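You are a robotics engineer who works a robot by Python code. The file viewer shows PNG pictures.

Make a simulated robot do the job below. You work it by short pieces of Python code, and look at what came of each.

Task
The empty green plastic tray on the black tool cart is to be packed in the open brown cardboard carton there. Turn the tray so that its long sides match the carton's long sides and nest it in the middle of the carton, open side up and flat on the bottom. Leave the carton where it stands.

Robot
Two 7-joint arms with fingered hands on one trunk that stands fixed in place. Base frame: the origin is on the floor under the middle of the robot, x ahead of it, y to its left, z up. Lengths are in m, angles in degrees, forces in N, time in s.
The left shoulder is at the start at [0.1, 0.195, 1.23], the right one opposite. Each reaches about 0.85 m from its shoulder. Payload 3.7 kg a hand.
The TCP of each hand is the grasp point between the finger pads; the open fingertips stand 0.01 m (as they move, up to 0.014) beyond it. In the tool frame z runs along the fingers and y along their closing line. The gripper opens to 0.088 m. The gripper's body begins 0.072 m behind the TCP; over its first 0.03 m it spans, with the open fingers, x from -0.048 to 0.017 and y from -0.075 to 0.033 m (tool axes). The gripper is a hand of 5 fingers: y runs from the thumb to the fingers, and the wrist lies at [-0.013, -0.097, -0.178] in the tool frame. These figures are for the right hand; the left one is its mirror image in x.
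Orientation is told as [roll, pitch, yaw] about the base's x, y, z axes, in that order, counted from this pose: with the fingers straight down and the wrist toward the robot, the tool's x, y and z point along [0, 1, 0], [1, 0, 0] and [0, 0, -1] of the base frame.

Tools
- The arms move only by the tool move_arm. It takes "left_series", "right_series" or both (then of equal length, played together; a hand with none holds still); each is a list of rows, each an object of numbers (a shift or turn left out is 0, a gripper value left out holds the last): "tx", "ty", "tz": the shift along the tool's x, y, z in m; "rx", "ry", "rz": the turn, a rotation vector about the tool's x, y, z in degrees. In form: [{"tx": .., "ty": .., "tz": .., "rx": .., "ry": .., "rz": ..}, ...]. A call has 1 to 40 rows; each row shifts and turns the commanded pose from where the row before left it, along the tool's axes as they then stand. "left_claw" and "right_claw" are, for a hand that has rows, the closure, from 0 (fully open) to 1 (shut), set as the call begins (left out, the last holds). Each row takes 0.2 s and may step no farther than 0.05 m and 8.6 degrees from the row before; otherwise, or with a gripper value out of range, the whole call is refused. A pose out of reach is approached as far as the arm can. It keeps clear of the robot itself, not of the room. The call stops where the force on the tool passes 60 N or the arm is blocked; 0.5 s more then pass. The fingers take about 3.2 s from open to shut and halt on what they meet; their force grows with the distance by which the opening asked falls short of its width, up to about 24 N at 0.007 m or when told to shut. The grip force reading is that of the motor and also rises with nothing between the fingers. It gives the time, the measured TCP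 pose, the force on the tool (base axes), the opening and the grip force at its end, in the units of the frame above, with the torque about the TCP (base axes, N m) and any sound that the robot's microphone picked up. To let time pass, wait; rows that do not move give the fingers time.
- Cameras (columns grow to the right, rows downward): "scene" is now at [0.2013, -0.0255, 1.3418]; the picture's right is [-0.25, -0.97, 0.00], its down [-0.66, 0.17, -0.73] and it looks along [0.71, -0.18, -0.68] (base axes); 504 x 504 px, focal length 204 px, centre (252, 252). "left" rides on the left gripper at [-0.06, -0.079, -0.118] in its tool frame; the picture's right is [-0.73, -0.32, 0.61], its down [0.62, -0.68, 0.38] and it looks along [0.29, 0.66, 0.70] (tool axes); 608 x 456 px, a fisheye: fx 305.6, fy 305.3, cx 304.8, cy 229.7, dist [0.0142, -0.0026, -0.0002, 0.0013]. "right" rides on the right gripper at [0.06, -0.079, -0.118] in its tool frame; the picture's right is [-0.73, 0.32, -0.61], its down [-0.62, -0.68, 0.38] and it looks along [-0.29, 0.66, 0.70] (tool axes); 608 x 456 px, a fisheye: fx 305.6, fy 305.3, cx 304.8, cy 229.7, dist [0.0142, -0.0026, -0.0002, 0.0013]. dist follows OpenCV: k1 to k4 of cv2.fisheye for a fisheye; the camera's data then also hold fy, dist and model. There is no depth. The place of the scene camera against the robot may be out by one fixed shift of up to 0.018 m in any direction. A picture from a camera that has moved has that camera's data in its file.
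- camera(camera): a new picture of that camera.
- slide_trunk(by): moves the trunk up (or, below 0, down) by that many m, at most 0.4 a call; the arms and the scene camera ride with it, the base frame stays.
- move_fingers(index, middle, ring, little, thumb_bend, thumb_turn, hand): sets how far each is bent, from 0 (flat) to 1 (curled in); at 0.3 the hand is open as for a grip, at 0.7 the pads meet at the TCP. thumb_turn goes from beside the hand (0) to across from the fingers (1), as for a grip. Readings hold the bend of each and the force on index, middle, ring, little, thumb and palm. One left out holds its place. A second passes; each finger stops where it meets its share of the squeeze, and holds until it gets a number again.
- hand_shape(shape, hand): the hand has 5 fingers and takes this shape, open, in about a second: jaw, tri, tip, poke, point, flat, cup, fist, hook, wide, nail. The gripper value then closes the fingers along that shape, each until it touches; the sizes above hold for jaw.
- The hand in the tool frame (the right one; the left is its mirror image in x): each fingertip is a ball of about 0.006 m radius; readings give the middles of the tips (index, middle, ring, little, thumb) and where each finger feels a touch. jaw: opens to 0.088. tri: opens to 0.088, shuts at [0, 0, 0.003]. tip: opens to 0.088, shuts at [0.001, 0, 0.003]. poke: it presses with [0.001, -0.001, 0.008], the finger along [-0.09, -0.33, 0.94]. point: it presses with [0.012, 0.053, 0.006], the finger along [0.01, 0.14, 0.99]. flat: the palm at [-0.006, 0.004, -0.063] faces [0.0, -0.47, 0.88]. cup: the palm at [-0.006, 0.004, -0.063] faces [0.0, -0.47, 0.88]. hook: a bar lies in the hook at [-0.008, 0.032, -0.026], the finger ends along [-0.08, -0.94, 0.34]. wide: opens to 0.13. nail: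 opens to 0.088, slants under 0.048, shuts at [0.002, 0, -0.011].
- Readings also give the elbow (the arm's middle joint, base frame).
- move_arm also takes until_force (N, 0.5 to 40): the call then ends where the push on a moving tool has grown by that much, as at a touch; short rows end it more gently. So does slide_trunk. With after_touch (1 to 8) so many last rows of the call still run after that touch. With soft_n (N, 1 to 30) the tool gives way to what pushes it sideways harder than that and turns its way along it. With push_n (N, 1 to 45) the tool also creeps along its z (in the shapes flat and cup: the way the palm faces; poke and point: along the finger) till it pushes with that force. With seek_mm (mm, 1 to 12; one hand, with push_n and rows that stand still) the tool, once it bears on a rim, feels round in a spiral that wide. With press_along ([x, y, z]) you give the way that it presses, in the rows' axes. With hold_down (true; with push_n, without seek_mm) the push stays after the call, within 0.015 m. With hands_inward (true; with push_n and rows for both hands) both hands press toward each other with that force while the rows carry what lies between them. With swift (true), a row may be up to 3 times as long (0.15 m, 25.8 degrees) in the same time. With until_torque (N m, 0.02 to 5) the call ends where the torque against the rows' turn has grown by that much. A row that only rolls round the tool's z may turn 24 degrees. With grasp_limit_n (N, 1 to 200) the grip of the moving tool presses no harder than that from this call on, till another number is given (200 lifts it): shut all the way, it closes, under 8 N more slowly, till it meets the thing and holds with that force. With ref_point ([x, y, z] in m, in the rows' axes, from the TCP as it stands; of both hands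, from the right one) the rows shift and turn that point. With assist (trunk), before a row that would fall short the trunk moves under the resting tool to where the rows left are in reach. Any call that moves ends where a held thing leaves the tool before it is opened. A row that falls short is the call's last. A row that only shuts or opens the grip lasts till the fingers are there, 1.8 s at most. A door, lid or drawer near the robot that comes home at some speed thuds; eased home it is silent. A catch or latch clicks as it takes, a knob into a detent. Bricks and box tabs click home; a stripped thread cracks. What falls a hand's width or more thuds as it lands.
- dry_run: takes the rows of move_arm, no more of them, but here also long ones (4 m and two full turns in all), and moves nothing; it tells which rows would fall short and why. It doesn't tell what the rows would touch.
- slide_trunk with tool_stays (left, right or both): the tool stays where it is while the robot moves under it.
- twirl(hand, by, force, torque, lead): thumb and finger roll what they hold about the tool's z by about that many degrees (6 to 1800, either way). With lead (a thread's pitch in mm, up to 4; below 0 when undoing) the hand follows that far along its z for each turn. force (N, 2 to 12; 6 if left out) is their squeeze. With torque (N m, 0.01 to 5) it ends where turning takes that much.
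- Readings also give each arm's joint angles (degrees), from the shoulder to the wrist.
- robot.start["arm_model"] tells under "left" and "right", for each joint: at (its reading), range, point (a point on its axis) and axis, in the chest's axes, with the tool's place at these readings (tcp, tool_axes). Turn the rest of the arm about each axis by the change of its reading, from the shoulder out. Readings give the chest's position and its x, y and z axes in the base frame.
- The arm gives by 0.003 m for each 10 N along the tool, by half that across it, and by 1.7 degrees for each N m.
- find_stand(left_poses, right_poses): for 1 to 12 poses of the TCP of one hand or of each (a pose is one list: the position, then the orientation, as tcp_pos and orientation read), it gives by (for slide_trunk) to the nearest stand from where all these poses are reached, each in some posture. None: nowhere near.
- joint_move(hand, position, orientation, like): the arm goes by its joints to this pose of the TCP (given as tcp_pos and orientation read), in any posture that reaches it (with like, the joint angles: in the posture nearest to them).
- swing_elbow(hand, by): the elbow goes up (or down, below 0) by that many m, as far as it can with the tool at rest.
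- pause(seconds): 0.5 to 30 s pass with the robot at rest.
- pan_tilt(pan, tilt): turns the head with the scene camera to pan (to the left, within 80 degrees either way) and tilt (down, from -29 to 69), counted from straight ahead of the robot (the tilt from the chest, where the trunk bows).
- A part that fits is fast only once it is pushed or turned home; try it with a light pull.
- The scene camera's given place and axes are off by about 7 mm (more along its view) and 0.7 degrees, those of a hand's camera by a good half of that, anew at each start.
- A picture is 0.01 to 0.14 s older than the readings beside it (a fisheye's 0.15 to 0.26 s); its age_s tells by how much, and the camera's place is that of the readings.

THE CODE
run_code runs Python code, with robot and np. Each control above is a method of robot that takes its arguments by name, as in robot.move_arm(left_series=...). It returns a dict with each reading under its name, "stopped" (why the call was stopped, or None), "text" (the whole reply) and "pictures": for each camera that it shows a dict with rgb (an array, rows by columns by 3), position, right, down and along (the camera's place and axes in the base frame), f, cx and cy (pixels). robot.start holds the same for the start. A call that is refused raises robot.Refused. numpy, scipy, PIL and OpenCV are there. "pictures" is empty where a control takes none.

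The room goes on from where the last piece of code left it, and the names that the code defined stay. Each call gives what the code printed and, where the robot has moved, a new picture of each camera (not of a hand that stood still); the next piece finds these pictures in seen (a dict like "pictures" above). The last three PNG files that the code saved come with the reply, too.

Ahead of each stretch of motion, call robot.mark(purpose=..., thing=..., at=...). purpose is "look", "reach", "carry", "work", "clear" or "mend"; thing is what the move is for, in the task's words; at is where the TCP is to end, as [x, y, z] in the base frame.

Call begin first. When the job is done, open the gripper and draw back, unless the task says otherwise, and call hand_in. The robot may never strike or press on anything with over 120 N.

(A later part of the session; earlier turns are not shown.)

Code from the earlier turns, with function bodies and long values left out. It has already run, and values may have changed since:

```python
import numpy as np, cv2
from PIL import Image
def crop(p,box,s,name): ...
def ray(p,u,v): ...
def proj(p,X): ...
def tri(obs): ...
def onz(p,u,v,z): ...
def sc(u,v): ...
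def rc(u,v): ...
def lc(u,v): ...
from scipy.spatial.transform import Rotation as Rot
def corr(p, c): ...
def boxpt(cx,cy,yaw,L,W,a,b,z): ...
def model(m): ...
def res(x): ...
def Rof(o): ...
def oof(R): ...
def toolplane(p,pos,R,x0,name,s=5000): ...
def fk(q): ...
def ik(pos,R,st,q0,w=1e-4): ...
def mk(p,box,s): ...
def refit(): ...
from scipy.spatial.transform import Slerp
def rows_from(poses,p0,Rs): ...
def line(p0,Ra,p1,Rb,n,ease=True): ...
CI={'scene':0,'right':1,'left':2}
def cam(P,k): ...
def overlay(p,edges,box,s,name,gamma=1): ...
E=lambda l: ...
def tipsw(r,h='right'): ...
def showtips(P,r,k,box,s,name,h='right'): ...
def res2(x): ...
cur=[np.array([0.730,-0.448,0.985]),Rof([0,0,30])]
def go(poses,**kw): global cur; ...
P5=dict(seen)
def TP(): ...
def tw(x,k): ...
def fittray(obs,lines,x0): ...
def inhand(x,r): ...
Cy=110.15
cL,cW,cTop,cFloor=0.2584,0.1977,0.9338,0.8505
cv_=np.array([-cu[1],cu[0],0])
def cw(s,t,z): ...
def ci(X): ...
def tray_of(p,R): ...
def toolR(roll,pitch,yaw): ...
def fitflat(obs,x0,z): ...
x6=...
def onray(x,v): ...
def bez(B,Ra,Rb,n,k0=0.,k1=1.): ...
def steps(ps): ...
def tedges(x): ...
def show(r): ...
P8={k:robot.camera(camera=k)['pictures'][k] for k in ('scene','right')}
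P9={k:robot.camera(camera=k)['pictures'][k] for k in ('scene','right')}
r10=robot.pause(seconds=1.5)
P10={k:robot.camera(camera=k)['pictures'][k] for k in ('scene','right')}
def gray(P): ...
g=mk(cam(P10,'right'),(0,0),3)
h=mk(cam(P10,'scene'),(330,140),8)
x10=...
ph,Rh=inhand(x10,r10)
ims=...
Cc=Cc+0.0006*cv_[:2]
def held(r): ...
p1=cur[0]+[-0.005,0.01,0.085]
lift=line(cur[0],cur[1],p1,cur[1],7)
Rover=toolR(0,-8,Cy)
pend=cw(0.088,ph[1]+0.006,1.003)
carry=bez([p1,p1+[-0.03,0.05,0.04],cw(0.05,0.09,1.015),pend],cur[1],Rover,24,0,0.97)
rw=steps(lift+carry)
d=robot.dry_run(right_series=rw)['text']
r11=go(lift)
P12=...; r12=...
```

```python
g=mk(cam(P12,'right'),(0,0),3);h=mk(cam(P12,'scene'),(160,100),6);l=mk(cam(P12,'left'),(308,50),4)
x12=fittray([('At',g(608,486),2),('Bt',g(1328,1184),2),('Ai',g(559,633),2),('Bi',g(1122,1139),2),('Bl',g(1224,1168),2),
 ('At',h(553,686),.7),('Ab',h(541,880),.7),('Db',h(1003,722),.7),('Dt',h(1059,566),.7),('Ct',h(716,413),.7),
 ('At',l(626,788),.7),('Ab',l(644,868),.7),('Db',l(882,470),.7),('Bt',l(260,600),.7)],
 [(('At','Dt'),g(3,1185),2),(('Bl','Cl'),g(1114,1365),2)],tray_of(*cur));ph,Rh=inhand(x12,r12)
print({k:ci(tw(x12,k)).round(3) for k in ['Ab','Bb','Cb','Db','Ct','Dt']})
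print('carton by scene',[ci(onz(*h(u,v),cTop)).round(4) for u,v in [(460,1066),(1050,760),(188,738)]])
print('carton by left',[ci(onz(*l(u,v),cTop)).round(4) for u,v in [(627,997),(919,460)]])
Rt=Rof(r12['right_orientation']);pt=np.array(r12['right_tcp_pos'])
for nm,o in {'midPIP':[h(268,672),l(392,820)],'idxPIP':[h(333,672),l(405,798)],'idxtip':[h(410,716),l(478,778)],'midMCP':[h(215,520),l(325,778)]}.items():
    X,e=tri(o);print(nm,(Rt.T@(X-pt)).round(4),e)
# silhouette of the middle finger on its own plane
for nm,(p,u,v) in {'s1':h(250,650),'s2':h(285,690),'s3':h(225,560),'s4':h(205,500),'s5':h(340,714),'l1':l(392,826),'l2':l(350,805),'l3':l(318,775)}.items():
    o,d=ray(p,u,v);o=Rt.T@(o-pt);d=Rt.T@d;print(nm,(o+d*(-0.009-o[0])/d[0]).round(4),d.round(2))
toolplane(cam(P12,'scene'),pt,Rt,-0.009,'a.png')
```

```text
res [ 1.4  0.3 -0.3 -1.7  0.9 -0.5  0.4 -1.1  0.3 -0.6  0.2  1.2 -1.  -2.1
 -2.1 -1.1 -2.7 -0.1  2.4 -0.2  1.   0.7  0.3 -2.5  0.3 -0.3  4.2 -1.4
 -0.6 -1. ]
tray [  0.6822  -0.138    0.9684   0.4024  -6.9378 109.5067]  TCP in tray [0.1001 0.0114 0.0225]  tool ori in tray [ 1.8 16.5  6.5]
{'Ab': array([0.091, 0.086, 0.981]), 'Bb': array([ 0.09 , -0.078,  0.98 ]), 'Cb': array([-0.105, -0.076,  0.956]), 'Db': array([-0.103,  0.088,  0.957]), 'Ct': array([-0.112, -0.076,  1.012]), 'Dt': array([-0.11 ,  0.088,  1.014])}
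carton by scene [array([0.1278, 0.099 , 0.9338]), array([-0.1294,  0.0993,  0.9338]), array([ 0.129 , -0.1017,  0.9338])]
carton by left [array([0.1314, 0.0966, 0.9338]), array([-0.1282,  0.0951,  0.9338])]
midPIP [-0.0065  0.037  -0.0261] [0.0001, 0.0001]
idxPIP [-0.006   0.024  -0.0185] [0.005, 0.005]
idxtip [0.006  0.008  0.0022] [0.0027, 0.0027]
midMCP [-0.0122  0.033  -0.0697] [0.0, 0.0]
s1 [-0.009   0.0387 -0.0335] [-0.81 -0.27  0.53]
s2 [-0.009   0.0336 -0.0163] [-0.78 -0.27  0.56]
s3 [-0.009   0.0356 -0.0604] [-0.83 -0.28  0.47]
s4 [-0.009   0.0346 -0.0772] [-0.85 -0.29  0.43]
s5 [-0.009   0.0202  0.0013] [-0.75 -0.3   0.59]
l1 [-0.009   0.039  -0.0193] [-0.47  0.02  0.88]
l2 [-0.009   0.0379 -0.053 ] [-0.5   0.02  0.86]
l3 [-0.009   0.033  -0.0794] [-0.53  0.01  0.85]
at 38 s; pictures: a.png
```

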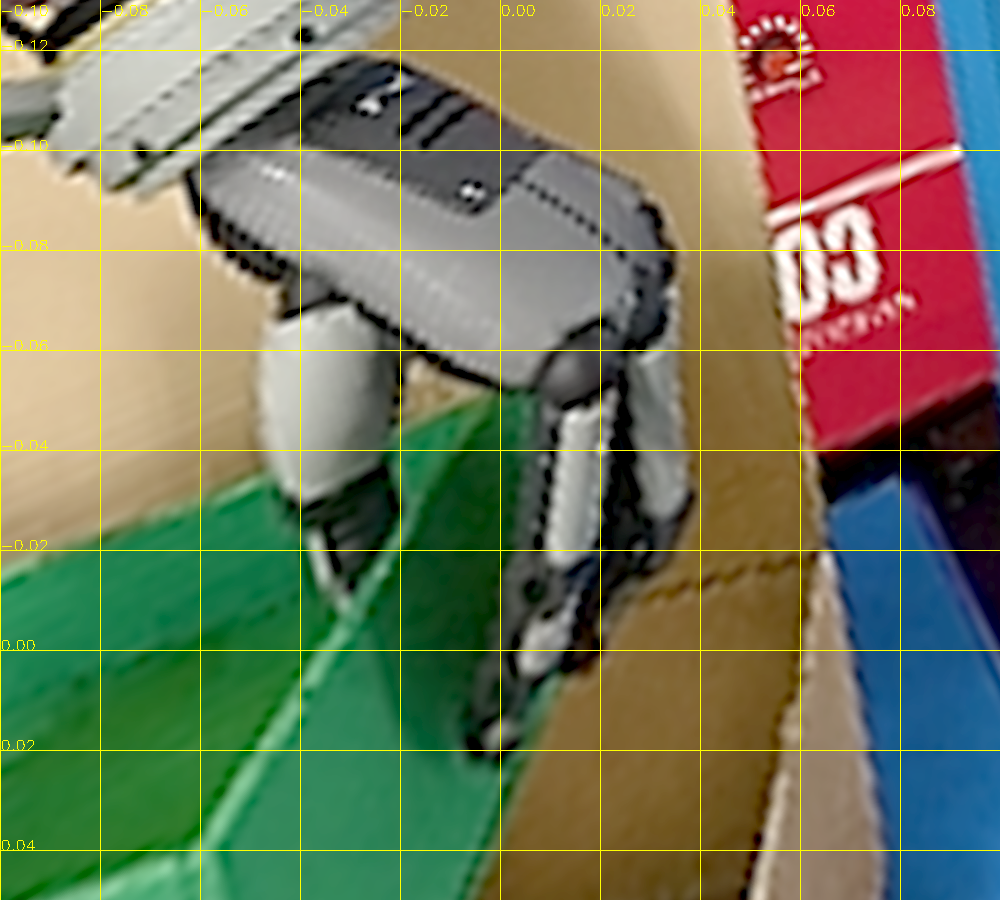

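```python
def handR(lean,dyaw=0):
    # lean>0: the hand leans over the tray; built from the tray-aligned grip
    return Rot.from_euler('z',dyaw,degrees=True).as_matrix()@toolR(0,-16.5-lean,Cy)
desc=[];n=16;c0=ci(cur[0]);sl0=Slerp([0,1],Rot.from_matrix([cur[1]@handR(-9.6).T,np.eye(3)]))
for i in range(1,n+1):
    s=0.5-0.5*np.cos(np.pi*i/n);z=c0[2]+(0.880-c0[2])*s;k=min(1,s/0.2)
    lean=-9.6+14.6*s;dy=1.5*np.clip((0.926-z)/0.05,0,1)
    desc.append((cw(c0[0]+(0.082-c0[0])*min(1,s/0.6),c0[1]+(ph[1]-c0[1])*k,z),sl0(k).as_matrix()@handR(lean,dy)))
for p,R in desc:
    x=tray_of(p,R);print(ci(p).round(3),oof(R).round(1),'PIP',ci(p+R@[-.009,.039,-.027]).round(3),'Ct',ci(tw(x,'Ct')).round(3),'Db',ci(tw(x,'Db')).round(3))
d=robot.dry_run(right_series=steps(desc))['text'];print(d[:100]);assert d.startswith('every row')
robot.mark(purpose="carry",thing="green plastic tray",at=cw(0.083,ph[1],0.872).round(4).tolist())
r13=go(desc)
def look():
    P={k:robot.camera(camera=k)['pictures'][k] for k in CI}
    overlay(cam(P,'right'),[],(0,0,500,456),3,'a.png',.6)
    overlay(cam(P,'scene'),[],(160,100,380,320),6,'b.png',.8)
    overlay(cam(P,'left'),[],(308,50,608,320),4,'c.png',.8)
    return P
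P13=look()
```

```text
[0.088 0.015 1.002] [  1.3   9.4 115.8] PIP [0.131 0.009 1.022] Ct [-0.114 -0.076  1.011] Db [-0.105  0.088  0.955]
[0.088 0.014 0.998] [  1.2   9.  115.9] PIP [0.131 0.009 1.019] Ct [-0.114 -0.077  1.006] Db [-0.105  0.087  0.95 ]
[0.087 0.013 0.993] [  1.1   8.4 116. ] PIP [0.13  0.008 1.014] Ct [-0.114 -0.079  0.998] Db [-0.105  0.086  0.942]
[0.087 0.012 0.985] [  0.9   7.5 116.2] PIP [0.129 0.007 1.007] Ct [-0.115 -0.08   0.987] Db [-0.105  0.084  0.932]
[0.086 0.011 0.976] [  0.6   6.5 116.4] PIP [0.128 0.007 0.998] Ct [-0.115 -0.082  0.975] Db [-0.105  0.082  0.919]
[0.085 0.011 0.965] [  0.5   5.2 116.4] PIP [0.127 0.007 0.988] Ct [-0.116 -0.082  0.96 ] Db [-0.105  0.082  0.904]
[0.084 0.011 0.953] [  0.4   3.8 116.4] PIP [0.125 0.007 0.978] Ct [-0.117 -0.082  0.943] Db [-0.104  0.082  0.888]
[0.083 0.011 0.942] [  0.2   2.4 116.3] PIP [0.124 0.007 0.967] Ct [-0.117 -0.082  0.926] Db [-0.103  0.082  0.871]
[0.082 0.011 0.93 ] [1.000e-01 1.000e+00 1.163e+02] PIP [0.122 0.007 0.956] Ct [-0.118 -0.082  0.909] Db [-0.103  0.082  0.855]
[0.082 0.011 0.918] [-1.000e-01 -4.000e-01  1.166e+02] PIP [0.122 0.007 0.945] Ct [-0.117 -0.083  0.893] Db [-0.101  0.081  0.839]
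[0.082 0.011 0.907] [ -0.2  -1.6 116.9] PIP [0.121 0.007 0.935] Ct [-0.116 -0.084  0.878] Db [-0.1    0.08   0.824]
[0.082 0.011 0.898] [ -0.4  -2.7 117.2] PIP [0.12  0.007 0.927] Ct [-0.115 -0.085  0.865] Db [-0.098  0.079  0.811]
[0.082 0.011 0.89 ] [ -0.5  -3.6 117.4] PIP [0.12  0.007 0.92 ] Ct [-0.114 -0.086  0.854] Db [-0.097  0.079  0.801]
[0.082 0.011 0.885] [ -0.5  -4.3 117.6] PIP [0.12  0.007 0.915] Ct [-0.113 -0.086  0.846] Db [-0.096  0.078  0.793]
[0.082 0.011 0.881] [ -0.6  -4.7 117.7] PIP [0.119 0.008 0.911] Ct [-0.113 -0.087  0.841] Db [-0.096  0.078  0.788]
[0.082 0.011 0.88 ] [ -0.6  -4.8 117.7] PIP [0.119 0.008 0.91 ] Ct [-0.113 -0.087  0.839] Db [-0.096  0.078  0.786]
max step 0.012 1.42
every row is in reach
right fingertips at the last pose, as now bent (base frame): [[0.639, -0.054, 
clock: 41.8
right_tcp_pos: [0.646, -0.0572, 0.8811]
right_orientation: [-0.8, -4.5, 117.7]
right_ft_force: [0.3, -0.7, -1.1]
right_wrist_torque: [0.04, 0.0, 0.03]
right_grip_width: 0.0009
right_finger_force: 15.5
right_shape: jaw
right_bend: [0.7, 0.71, 0.71, 0.72, 0.68, 1.0]
right_finger forces: [8.4, 1.6, 2.8, 0.0, 13.1, 0.0]
right_fingertips: [[0.0045, 0.0049, 0.0038], [-0.009, 0.0052, 0.0016], [-0.0228, 0.0025, 0.001], [-0.0355, 0.0033, -0.0104], [-0.0006, -0.0066, 0.0021]]
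right_touch: [[0.0053, 0.0023, 0.0038], [-0.0081, -0.0003, 0.0023], [-0.0218, -0.0023, 0.0001], -, [0.0001, -0.0035, 0.0018]]
right_joint angles: [102.9, 34.2, -71.8, 85.4, -66.6, 81.1, 109.3]
right_elbow: [0.479, -0.3592, 1.0268]
right joints allow a turn about the tool's z of: [50.0, -290.0]
trunk travel left (down, up): [-0.129, 0.286]
chest position: [0.1834, -0.0008, 1.1153]
chest axes: [[0.8597, 0.0, -0.5107], [0.0, 1.0, 0.0], [0.5107, 0.0, 0.8597]]
head pan, tilt: [-14.5, 43.1]
at 42 s; pictures: scene, right, a.png, b.png, c.png
```

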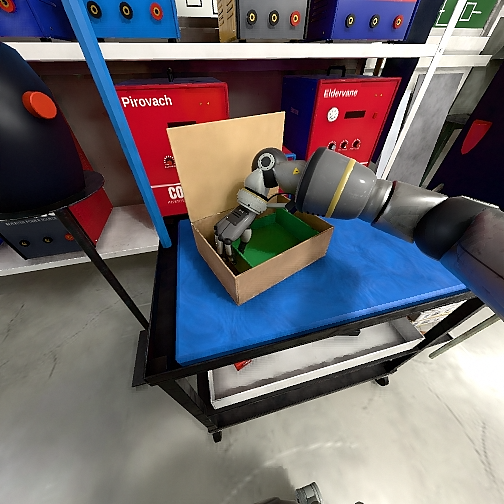

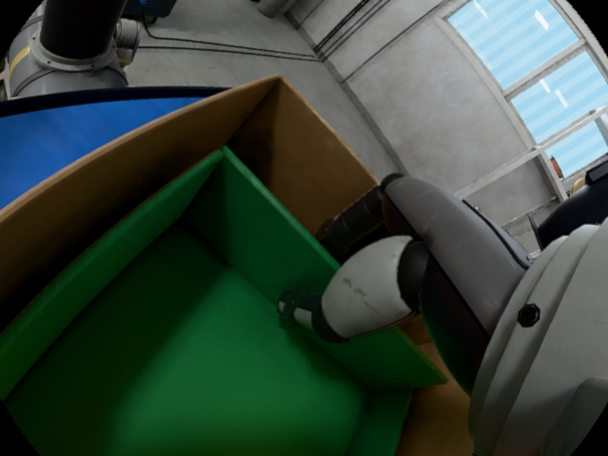

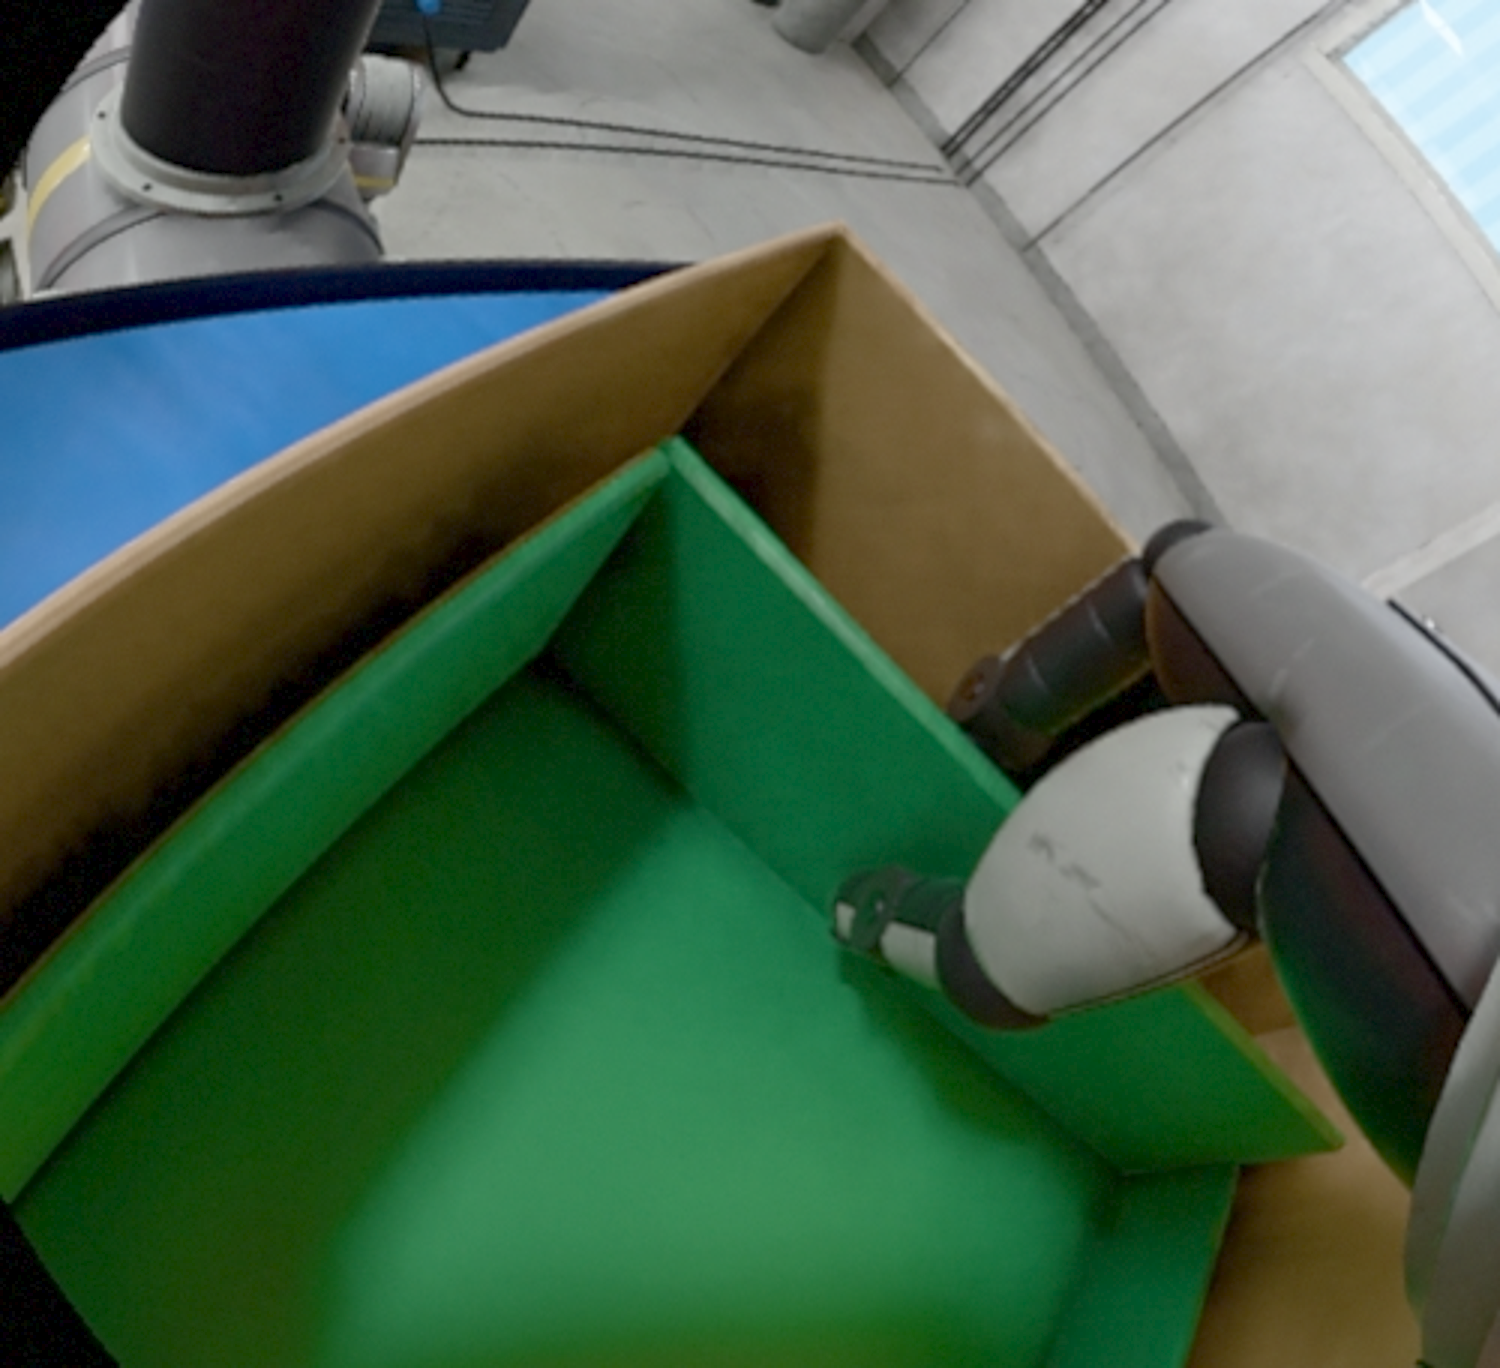

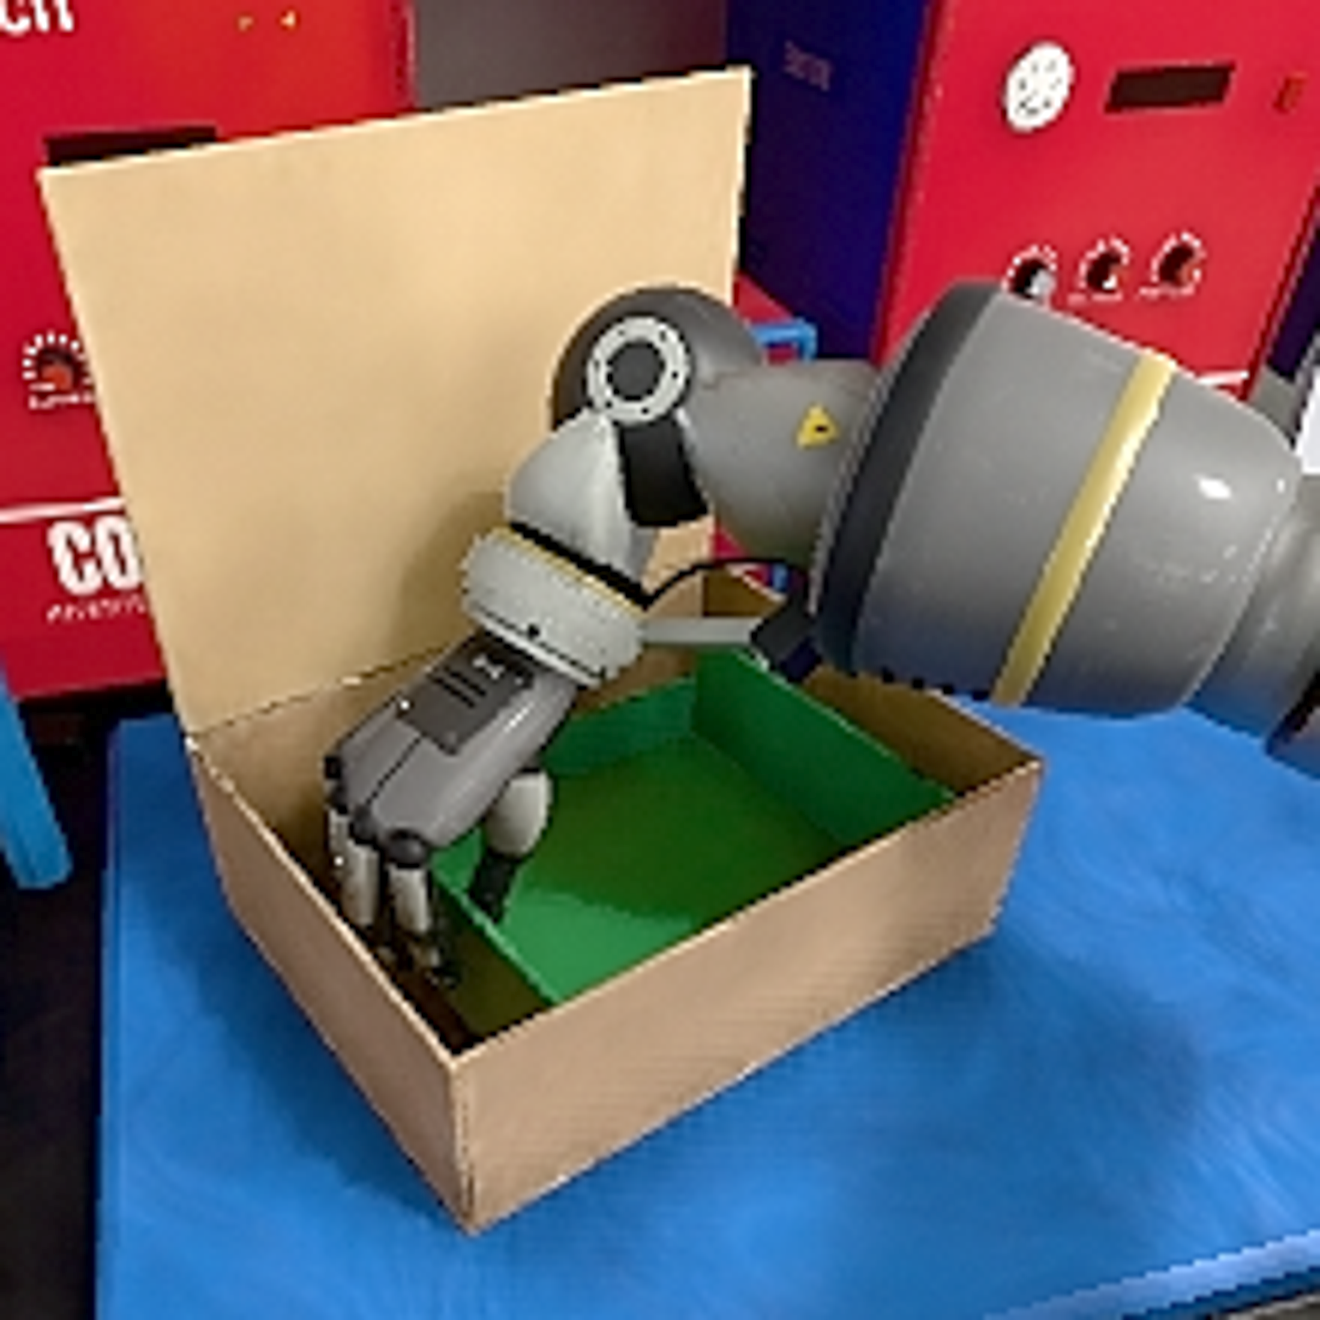

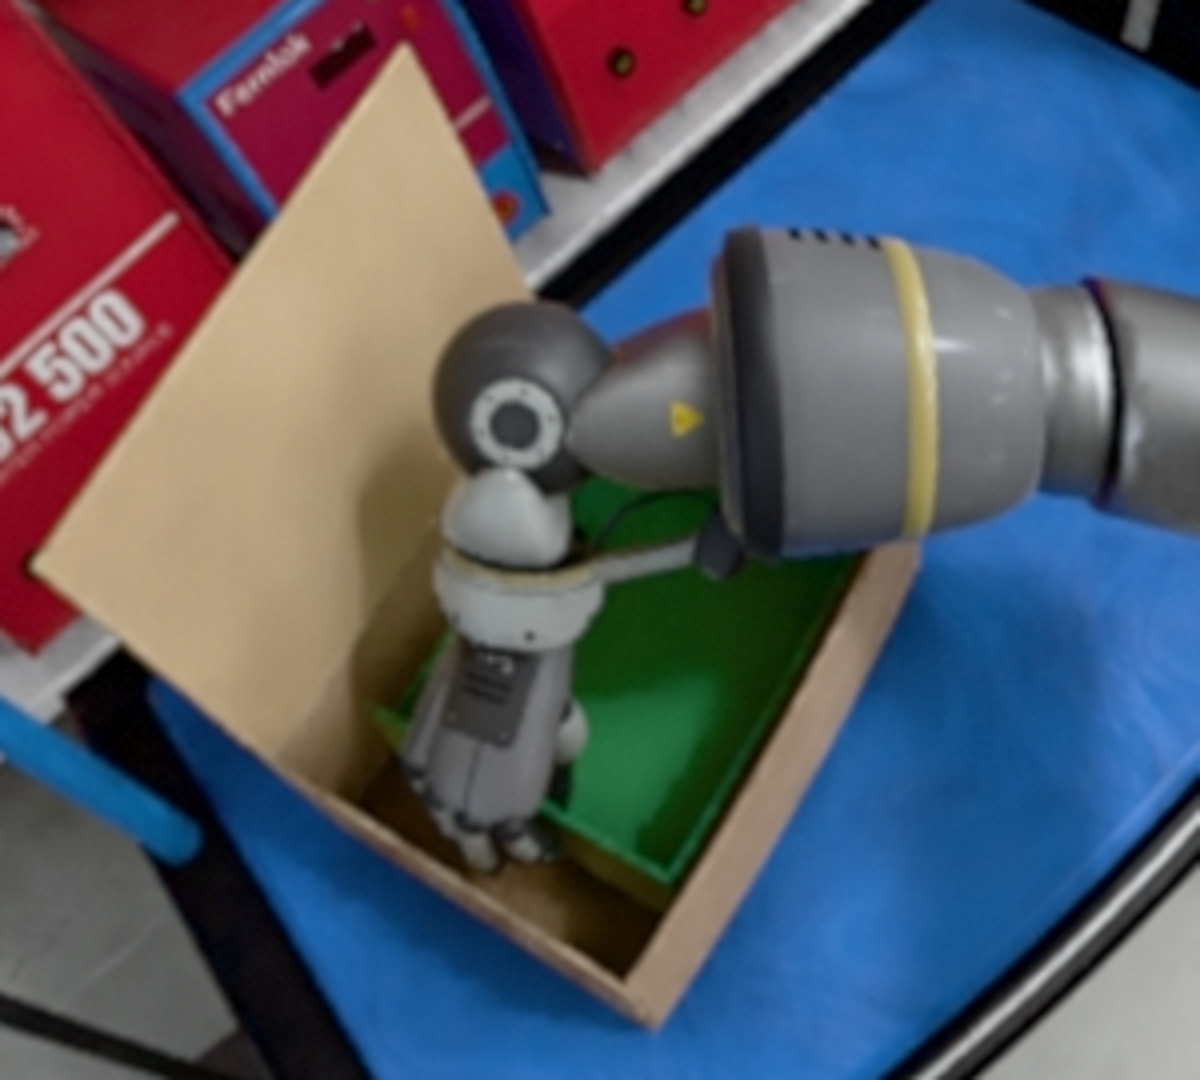

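```python
g=mk(cam(P13,'right'),(0,0),3);h=mk(cam(P13,'scene'),(160,100),6);l=mk(cam(P13,'left'),(308,50),4)
x13=fittray([('At',g(677,433),2),('Bt',g(1347,1144),2),('Ai',g(540,655),3),('Bi',g(1122,1174),2),('Bl',g(1243,1163),2),
 ('Ci',h(690,730),1),('Cl',h(694,672),1),('At',l(671,887),1.5),('Bt',l(370,707),1.5)],
 [(('At','Dt'),g(3,1008),2),(('Bl','Cl'),g(1195,1365),2),(('Ct','Dt'),h(950,793),.7),(('Ct','Dt'),h(820,698),.7),(('At','Bt'),h(553,1003),.7)],np.r_[cw(-.016,0,.855),0,-3,110]);inhand(x13,r13)
print({k:ci(tw(x13,k)).round(4) for k in ['Ab','Bb','Cb','Db','Ct','Dt']})
print('carton by hand cam',[ci(onz(*g(u,v),cTop)).round(4) for u,v in [(842,220),(1138,548),(3,630),(400,388)]])
```

```text
res [ 0.6  1.5  0.7 -1.8  1.1 -0.1  0.1 -0.5 -0.1  0.1  1.1 -0.7  0.9  0.
  0.5 -0.9  1.4 -0.3 -0.3 -1.1  0.4 -0.6 -0.8]
tray [  0.6905  -0.1449   0.8556  -1.0224  -1.948  109.6453]  TCP in tray [0.0984 0.0121 0.0224]  tool ori in tray [ 0.5 -2.7  8. ]
{'Ab': array([0.0827, 0.0809, 0.8574]), 'Bb': array([ 0.0811, -0.083 ,  0.8604]), 'Cb': array([-0.1147, -0.0813,  0.8537]), 'Db': array([-0.1132,  0.0827,  0.8508]), 'Ct': array([-0.1167, -0.0803,  0.9104]), 'Dt': array([-0.1151,  0.0837,  0.9075])}
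carton by hand cam [array([0.1231, 0.0948, 0.9338]), array([0.1221, 0.0237, 0.9338]), array([-0.0022,  0.0955,  0.9338]), array([0.0366, 0.0956, 0.9338])]
at 42 s; pictures: none, as the robot has not moved
```

```python
pdown=cw(0.084,ph[1]+0.0015,0.8715)
robot.mark(purpose="carry",thing="green plastic tray",at=pdown.round(4).tolist())
r14=go(line(cur[0],cur[1],pdown,handR(8,1.8),5),until_force=4)
print(r14['stopped'])
if r14['right_tcp_pos'][2]<0.8755:
    r15=go([(cur[0],cur[1])],right_claw=0.87)
P15=look()
```

```text
clock: 43.0
right_tcp_pos: [0.6429, -0.0559, 0.8722]
right_orientation: [-1.0, -7.7, 118.2]
right_ft_force: [-0.3, 0.5, 0.4]
right_wrist_torque: [-0.02, 0.0, -0.01]
right_grip_width: 0.0009
right_finger_force: 15.0
right_shape: jaw
right_bend: [0.7, 0.71, 0.71, 0.71, 0.68, 1.0]
right_finger forces: [8.4, 1.6, 3.3, 0.2, 13.5, 0.1]
right_fingertips: [[0.0045, 0.0049, 0.0038], [-0.009, 0.0052, 0.0016], [-0.0228, 0.0025, 0.001], [-0.0355, 0.0033, -0.0104], [-0.0006, -0.0066, 0.0021]]
right_touch: [[0.0042, 0.0026, 0.0032], [-0.0077, 0.0005, 0.002], [-0.0222, -0.0018, -0.001], -, [-0.0009, -0.0039, 0.002]]
right_joint angles: [100.8, 34.4, -70.8, 84.5, -64.9, 80.5, 106.6]
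right_elbow: [0.4768, -0.3583, 1.0155]
right joints allow a turn about the tool's z of: [50.0, -290.0]
trunk travel left (down, up): [-0.129, 0.286]
chest position: [0.1834, -0.0009, 1.1153]
chest axes: [[0.8597, 0.0001, -0.5108], [0.0, 1.0, 0.0001], [0.5108, -0.0001, 0.8597]]
head pan, tilt: [-14.5, 43.1]
None
clock: 44.4
right_tcp_pos: [0.6457, -0.0556, 0.8714]
right_orientation: [-1.0, -7.7, 118.2]
right_ft_force: [-0.4, 0.1, -0.5]
right_mean force: [0.06, -0.11, -0.1]
right_wrist_torque: [0.0, 0.05, -0.01]
right_grip_width: 0.0104
right_finger_force: 0.1
right_shape: jaw
right_bend: [0.65, 0.66, 0.65, 0.66, 0.65, 1.0]
right_finger forces: [0.0, 0.0, 0.0, 0.1, 0.0, 0.0]
right_fingertips: [[0.0045, 0.0122, 0.0027], [-0.0098, 0.0111, 0.0032], [-0.0228, 0.0116, 0.0007], [-0.0346, 0.0127, -0.0097], [-0.0002, -0.012, 0.0023]]
right_joint angles: [100.7, 34.4, -70.9, 84.5, -64.9, 80.5, 106.5]
right_elbow: [0.4768, -0.3583, 1.0155]
right joints allow a turn about the tool's z of: [50.0, -290.0]
trunk travel left (down, up): [-0.129, 0.286]
chest position: [0.1833, -0.0008, 1.1153]
chest axes: [[0.8598, 0.0, -0.5107], [0.0, 1.0, 0.0], [0.5107, 0.0, 0.8598]]
head pan, tilt: [-14.5, 43.1]
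at 44 s; pictures: scene, right, a.png, b.png, c.png
```

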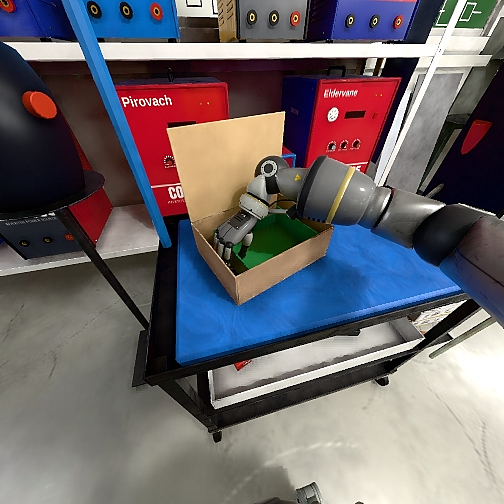

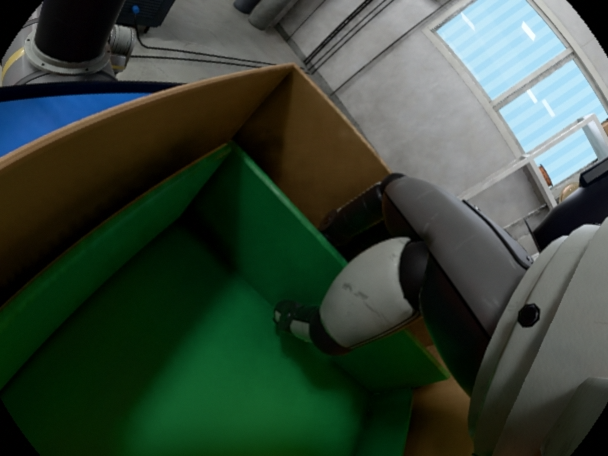

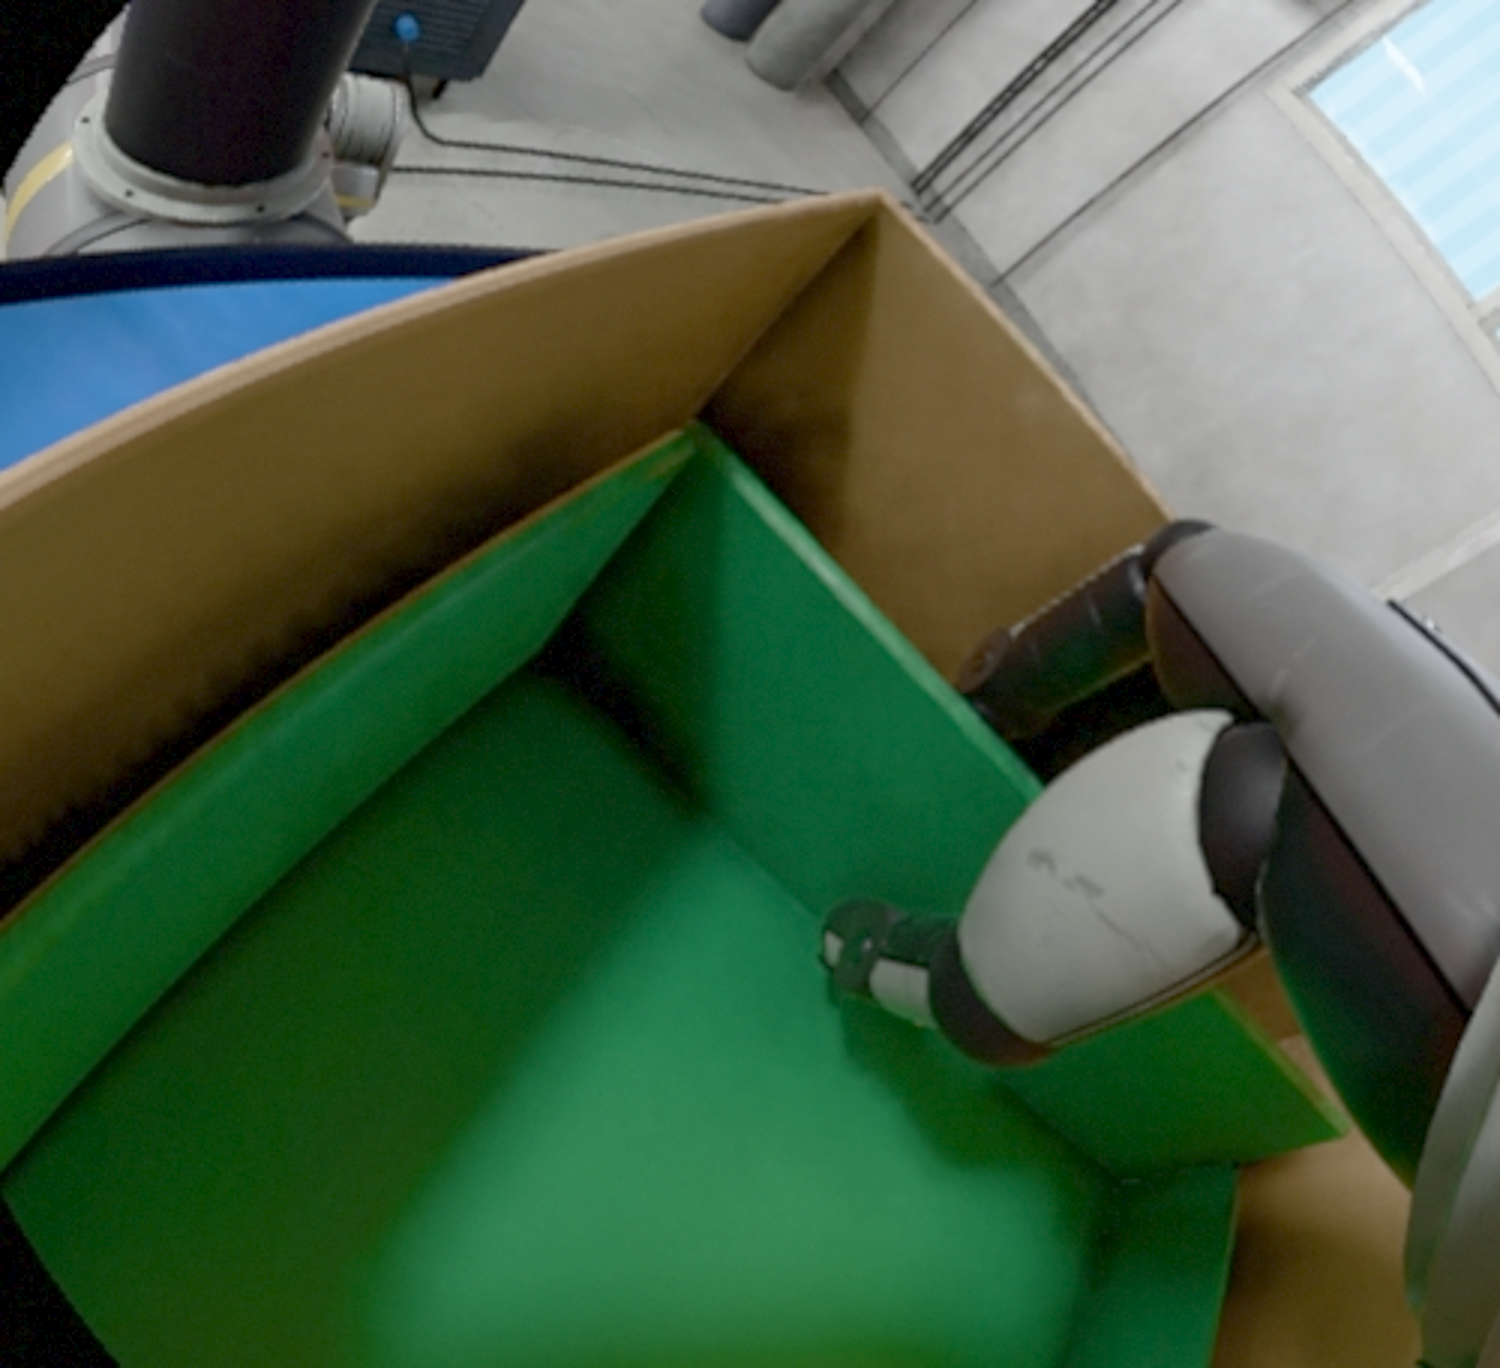

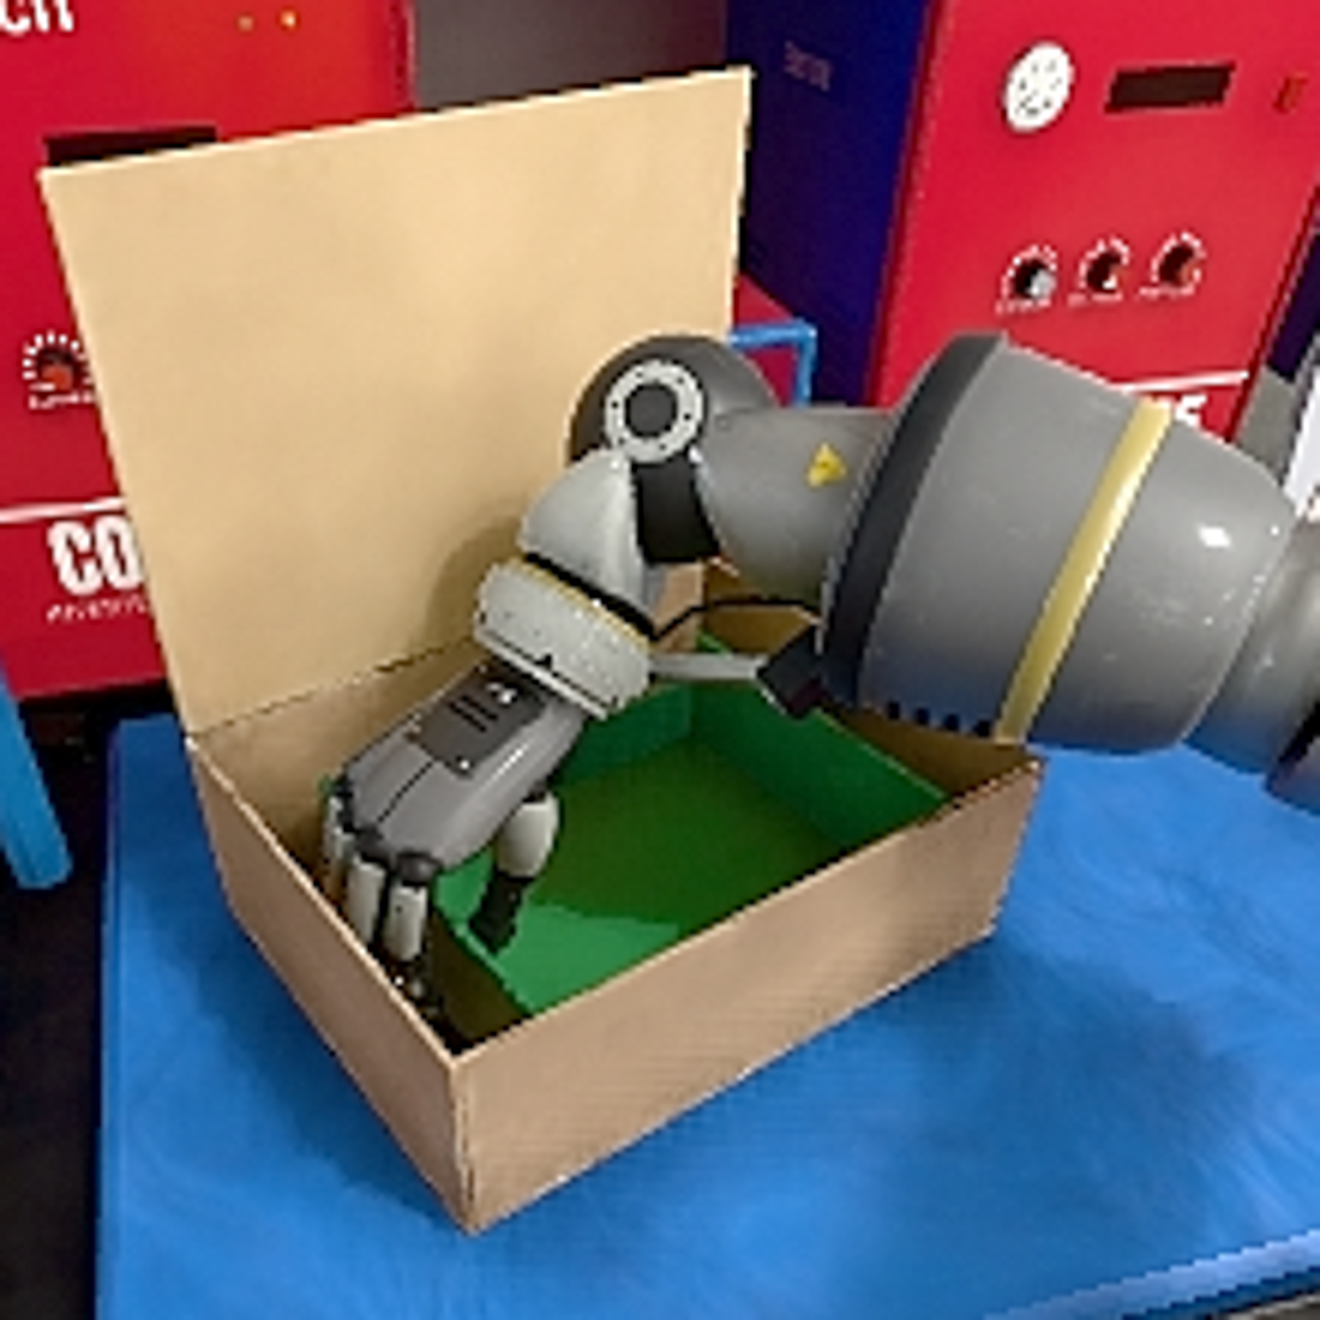

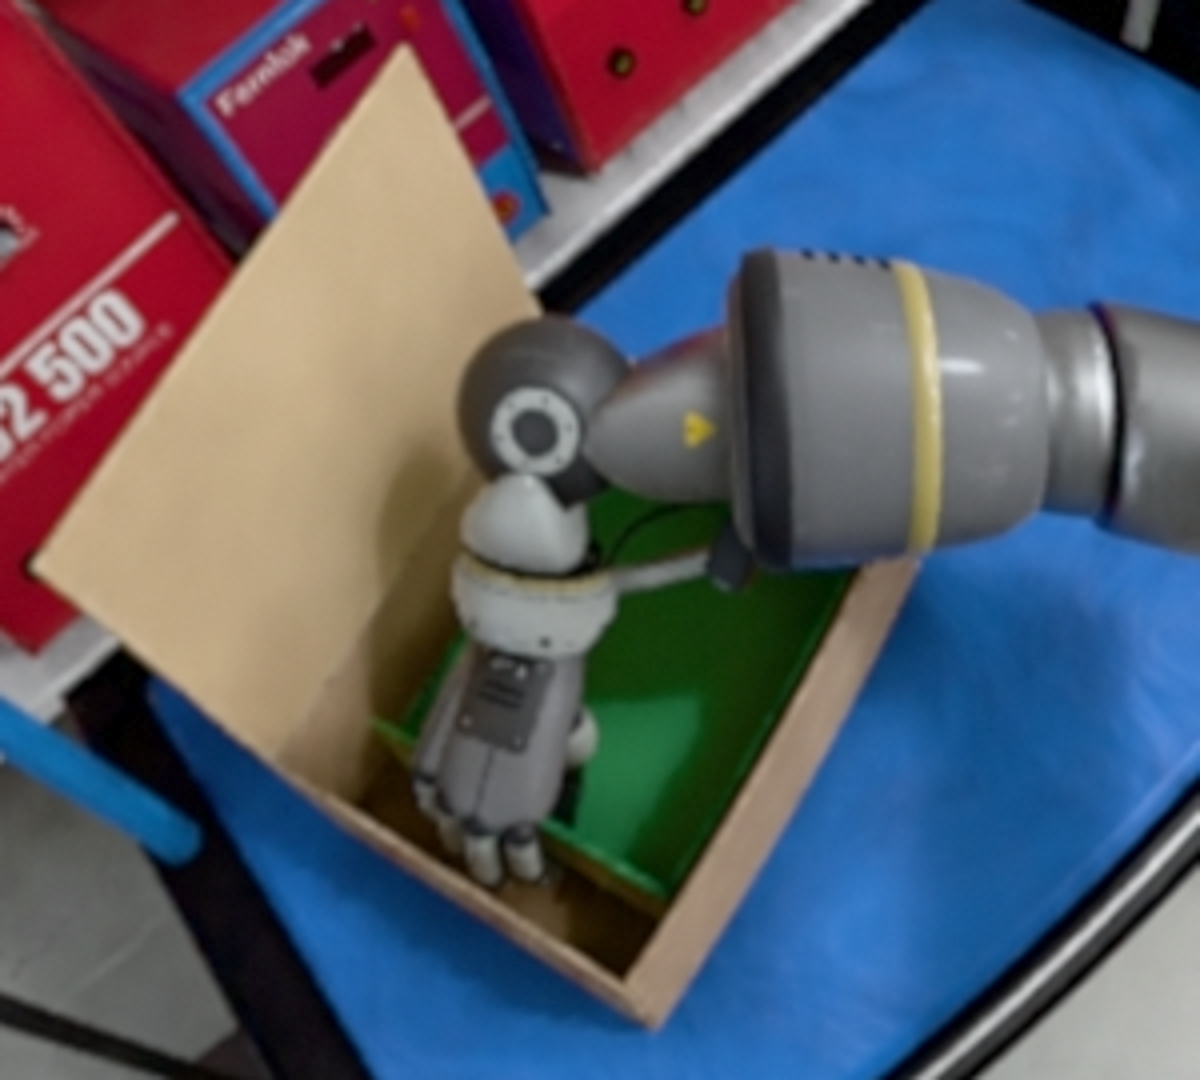

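```python
g=mk(cam(P15,'right'),(0,0),3);h=mk(cam(P15,'scene'),(160,100),6);l=mk(cam(P15,'left'),(308,50),4)
x15=fittray([('At',g(699,419),2),('Bt',g(1350,1133),2),('Bi',g(1120,1184),2),('Bl',g(1243,1163),2),
 ('Ci',h(688,736),1),('Ct',h(703,630),1),('Bt',h(322,776),1),('Bt',l(374,718),1.5)],
 [(('At','Dt'),g(3,920),2),(('Bl','Cl'),g(1216,1365),2),(('Ct','Dt'),h(946,798),.7),(('At','Bt'),h(531,1014),.7)],np.r_[cw(-.016,0,.85),0,0,110])
print(ci(x15[:3]).round(4),x15[3:].round(1))
thumb=np.array([0,-0.012,0.0023]);t0=ci(cur[0]+cur[1]@thumb);print(t0)
drag=[];n=11
sm=lambda k:(lambda k:k*k*(3-2*k))(np.clip(k,0,1))
q=np.array(r15['right_joint angles']);C=np.array(r15['chest axes']).T;c=np.array(r15['chest position'])
for i in range(1,n+1):
    a=sm(i/8);b=sm((i-3)/8)
    R=handR(8+20*a,1.8-2*a);tp=cw(t0[0]+(0.0893-t0[0])*b,t0[1]+(0.005-t0[1])*sm(i/6),t0[2]+(0.898-t0[2])*sm(i/7))
    p=tp-R@thumb;drag.append((p,R))
    fing=np.array([ci(p+R@v) for v in np.r_[np.linspace([-.009,.024,-.008],[-.009,.0365,-.027],8),np.linspace([-.009,.0365,-.027],[-.009,.028,-.072],12)]])
    clr=(np.hypot(0.126-fing[:,0],np.maximum(fing[:,2]-0.933,0))-0.0065).min()
    q,e,el=ik(p,R,r15,q);Pj=fk(q)[2]@C.T+c;u=(Pj[4]-Pj[5]);u/=np.linalg.norm(u)
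    print(ci(p).round(3),'finger',clr.round(4),'forearm',(min((Pj[5]+k*u)[2] for k in (.08,.15))-0.06-0.933).round(3),el.round(3))
print(robot.dry_run(right_series=steps(drag))['text'])
```

```text
res [ 1.1  1.4  0.5 -2.1  0.3 -0.7  0.3 -0.3  2.1 -0.8  1.1  0.3  1.5  0.2
  1.8  0.4  0.4 -1.3  0.3 -1. ]
[-0.0147  0.0031  0.8512] [ -0.8   0.5 109.1]
[0.07254324 0.01120281 0.86758995]
[0.084 0.012 0.873] finger 0.0027 forearm 0.027 [ 0.477 -0.36   1.013]
[0.084 0.011 0.878] finger 0.0042 forearm 0.026 [ 0.476 -0.36   1.012]
[0.084 0.01  0.885] finger 0.0064 forearm 0.024 [ 0.474 -0.361  1.009]
[0.084 0.008 0.892] finger 0.0084 forearm 0.021 [ 0.473 -0.362  1.005]
[0.085 0.007 0.898] finger 0.0099 forearm 0.017 [ 0.471 -0.362  1.001]
[0.088 0.006 0.903] finger 0.0107 forearm 0.013 [ 0.469 -0.362  0.997]
[0.091 0.006 0.905] finger 0.0095 forearm 0.008 [ 0.468 -0.362  0.993]
[0.093 0.006 0.906] finger 0.007 forearm 0.006 [ 0.467 -0.361  0.991]
[0.096 0.006 0.906] finger 0.0043 forearm 0.006 [ 0.468 -0.361  0.991]
[0.098 0.006 0.906] finger 0.0024 forearm 0.006 [ 0.468 -0.36   0.991]
[0.099 0.006 0.906] finger 0.0017 forearm 0.006 [ 0.468 -0.36   0.991]
max step 0.0073 3.69
every row is in reach
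right fingertips at the last pose, as now bent (base frame): [[0.635, -0.03, 0.908], [0.648, -0.025, 0.909], [0.661, -0.02, 0.911], [0.673, -0.019, 0.922], [0.649, -0.048, 0.898]]
at 44 s; pictures: scene
```

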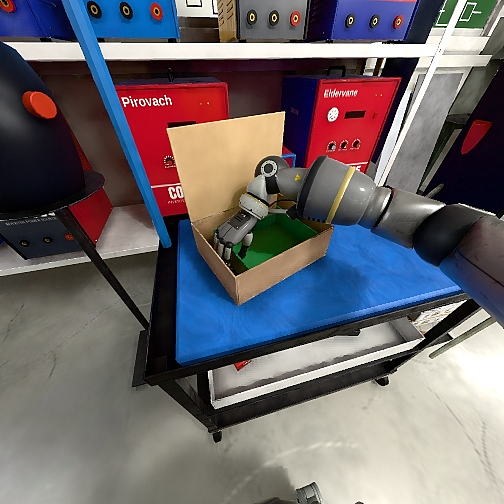

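```python
drag=[];q=np.array(r15['right_joint angles'])
for i in range(1,n+1):
    a=sm(i/8);b=sm((i-3)/8)
    R=handR(8+17.5*a,1.8-3*a);tp=cw(t0[0]+(0.088-t0[0])*b,t0[1]+(0.004-t0[1])*sm(i/6),t0[2]+(0.8995-t0[2])*sm(i/7))
    p=tp-R@thumb;drag.append((p,R))
    fing=np.array([ci(p+R@v) for v in np.r_[np.linspace([-.009,.024,-.008],[-.009,.0365,-.027],8),np.linspace([-.009,.0365,-.027],[-.009,.028,-.072],12)]])
    clr=(np.hypot(0.126-fing[:,0],np.maximum(fing[:,2]-0.933,0))-0.0065).min()
    q,e,el=ik(p,R,r15,q);Pj=fk(q)[2]@C.T+c;u=(Pj[4]-Pj[5]);u/=np.linalg.norm(u)
    fa=min((Pj[5]+k*u)[2] for k in (.08,.15))-0.06-0.933
    assert clr>0.001 and fa>0.011,(clr,fa)
print(clr,fa)
robot.mark(purpose="carry",thing="green plastic tray",at=drag[-1][0].round(4).tolist())
r16=go(drag,until_force=6)
P16=look()
```

```text
0.0015648266762677545 0.013189767830949162
clock: 47.2
right_tcp_pos: [0.6464, -0.0394, 0.905]
right_orientation: [-3.1, -25.3, 115.9]
right_ft_force: [0.3, -0.4, 0.7]
right_wrist_torque: [-0.02, 0.0, -0.01]
right_grip_width: 0.0116
right_finger_force: 0.1
right_shape: jaw
right_bend: [0.65, 0.65, 0.64, 0.65, 0.65, 1.0]
right_finger forces: [0.1, 0.1, 0.0, 0.1, 0.8, 0.0]
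right_fingertips: [[0.0045, 0.0122, 0.0027], [-0.0099, 0.0123, 0.0035], [-0.023, 0.0125, 0.0007], [-0.0354, 0.0142, -0.0099], [0.0001, -0.0122, 0.0027]]
right_touch: [-, -, -, -, [0.0001, -0.0082, 0.0055]]
right_joint angles: [95.8, 34.6, -63.3, 81.1, -52.5, 78.9, 102.1]
right_elbow: [0.4721, -0.3635, 0.9956]
right joints allow a turn about the tool's z of: [50.0, -290.0]
trunk travel left (down, up): [-0.129, 0.286]
chest position: [0.1833, -0.0009, 1.1153]
chest axes: [[0.8598, 0.0, -0.5106], [0.0, 1.0, 0.0001], [0.5106, -0.0001, 0.8598]]
head pan, tilt: [-14.5, 43.1]
at 47 s; pictures: scene, right, a.png, b.png, c.png
```

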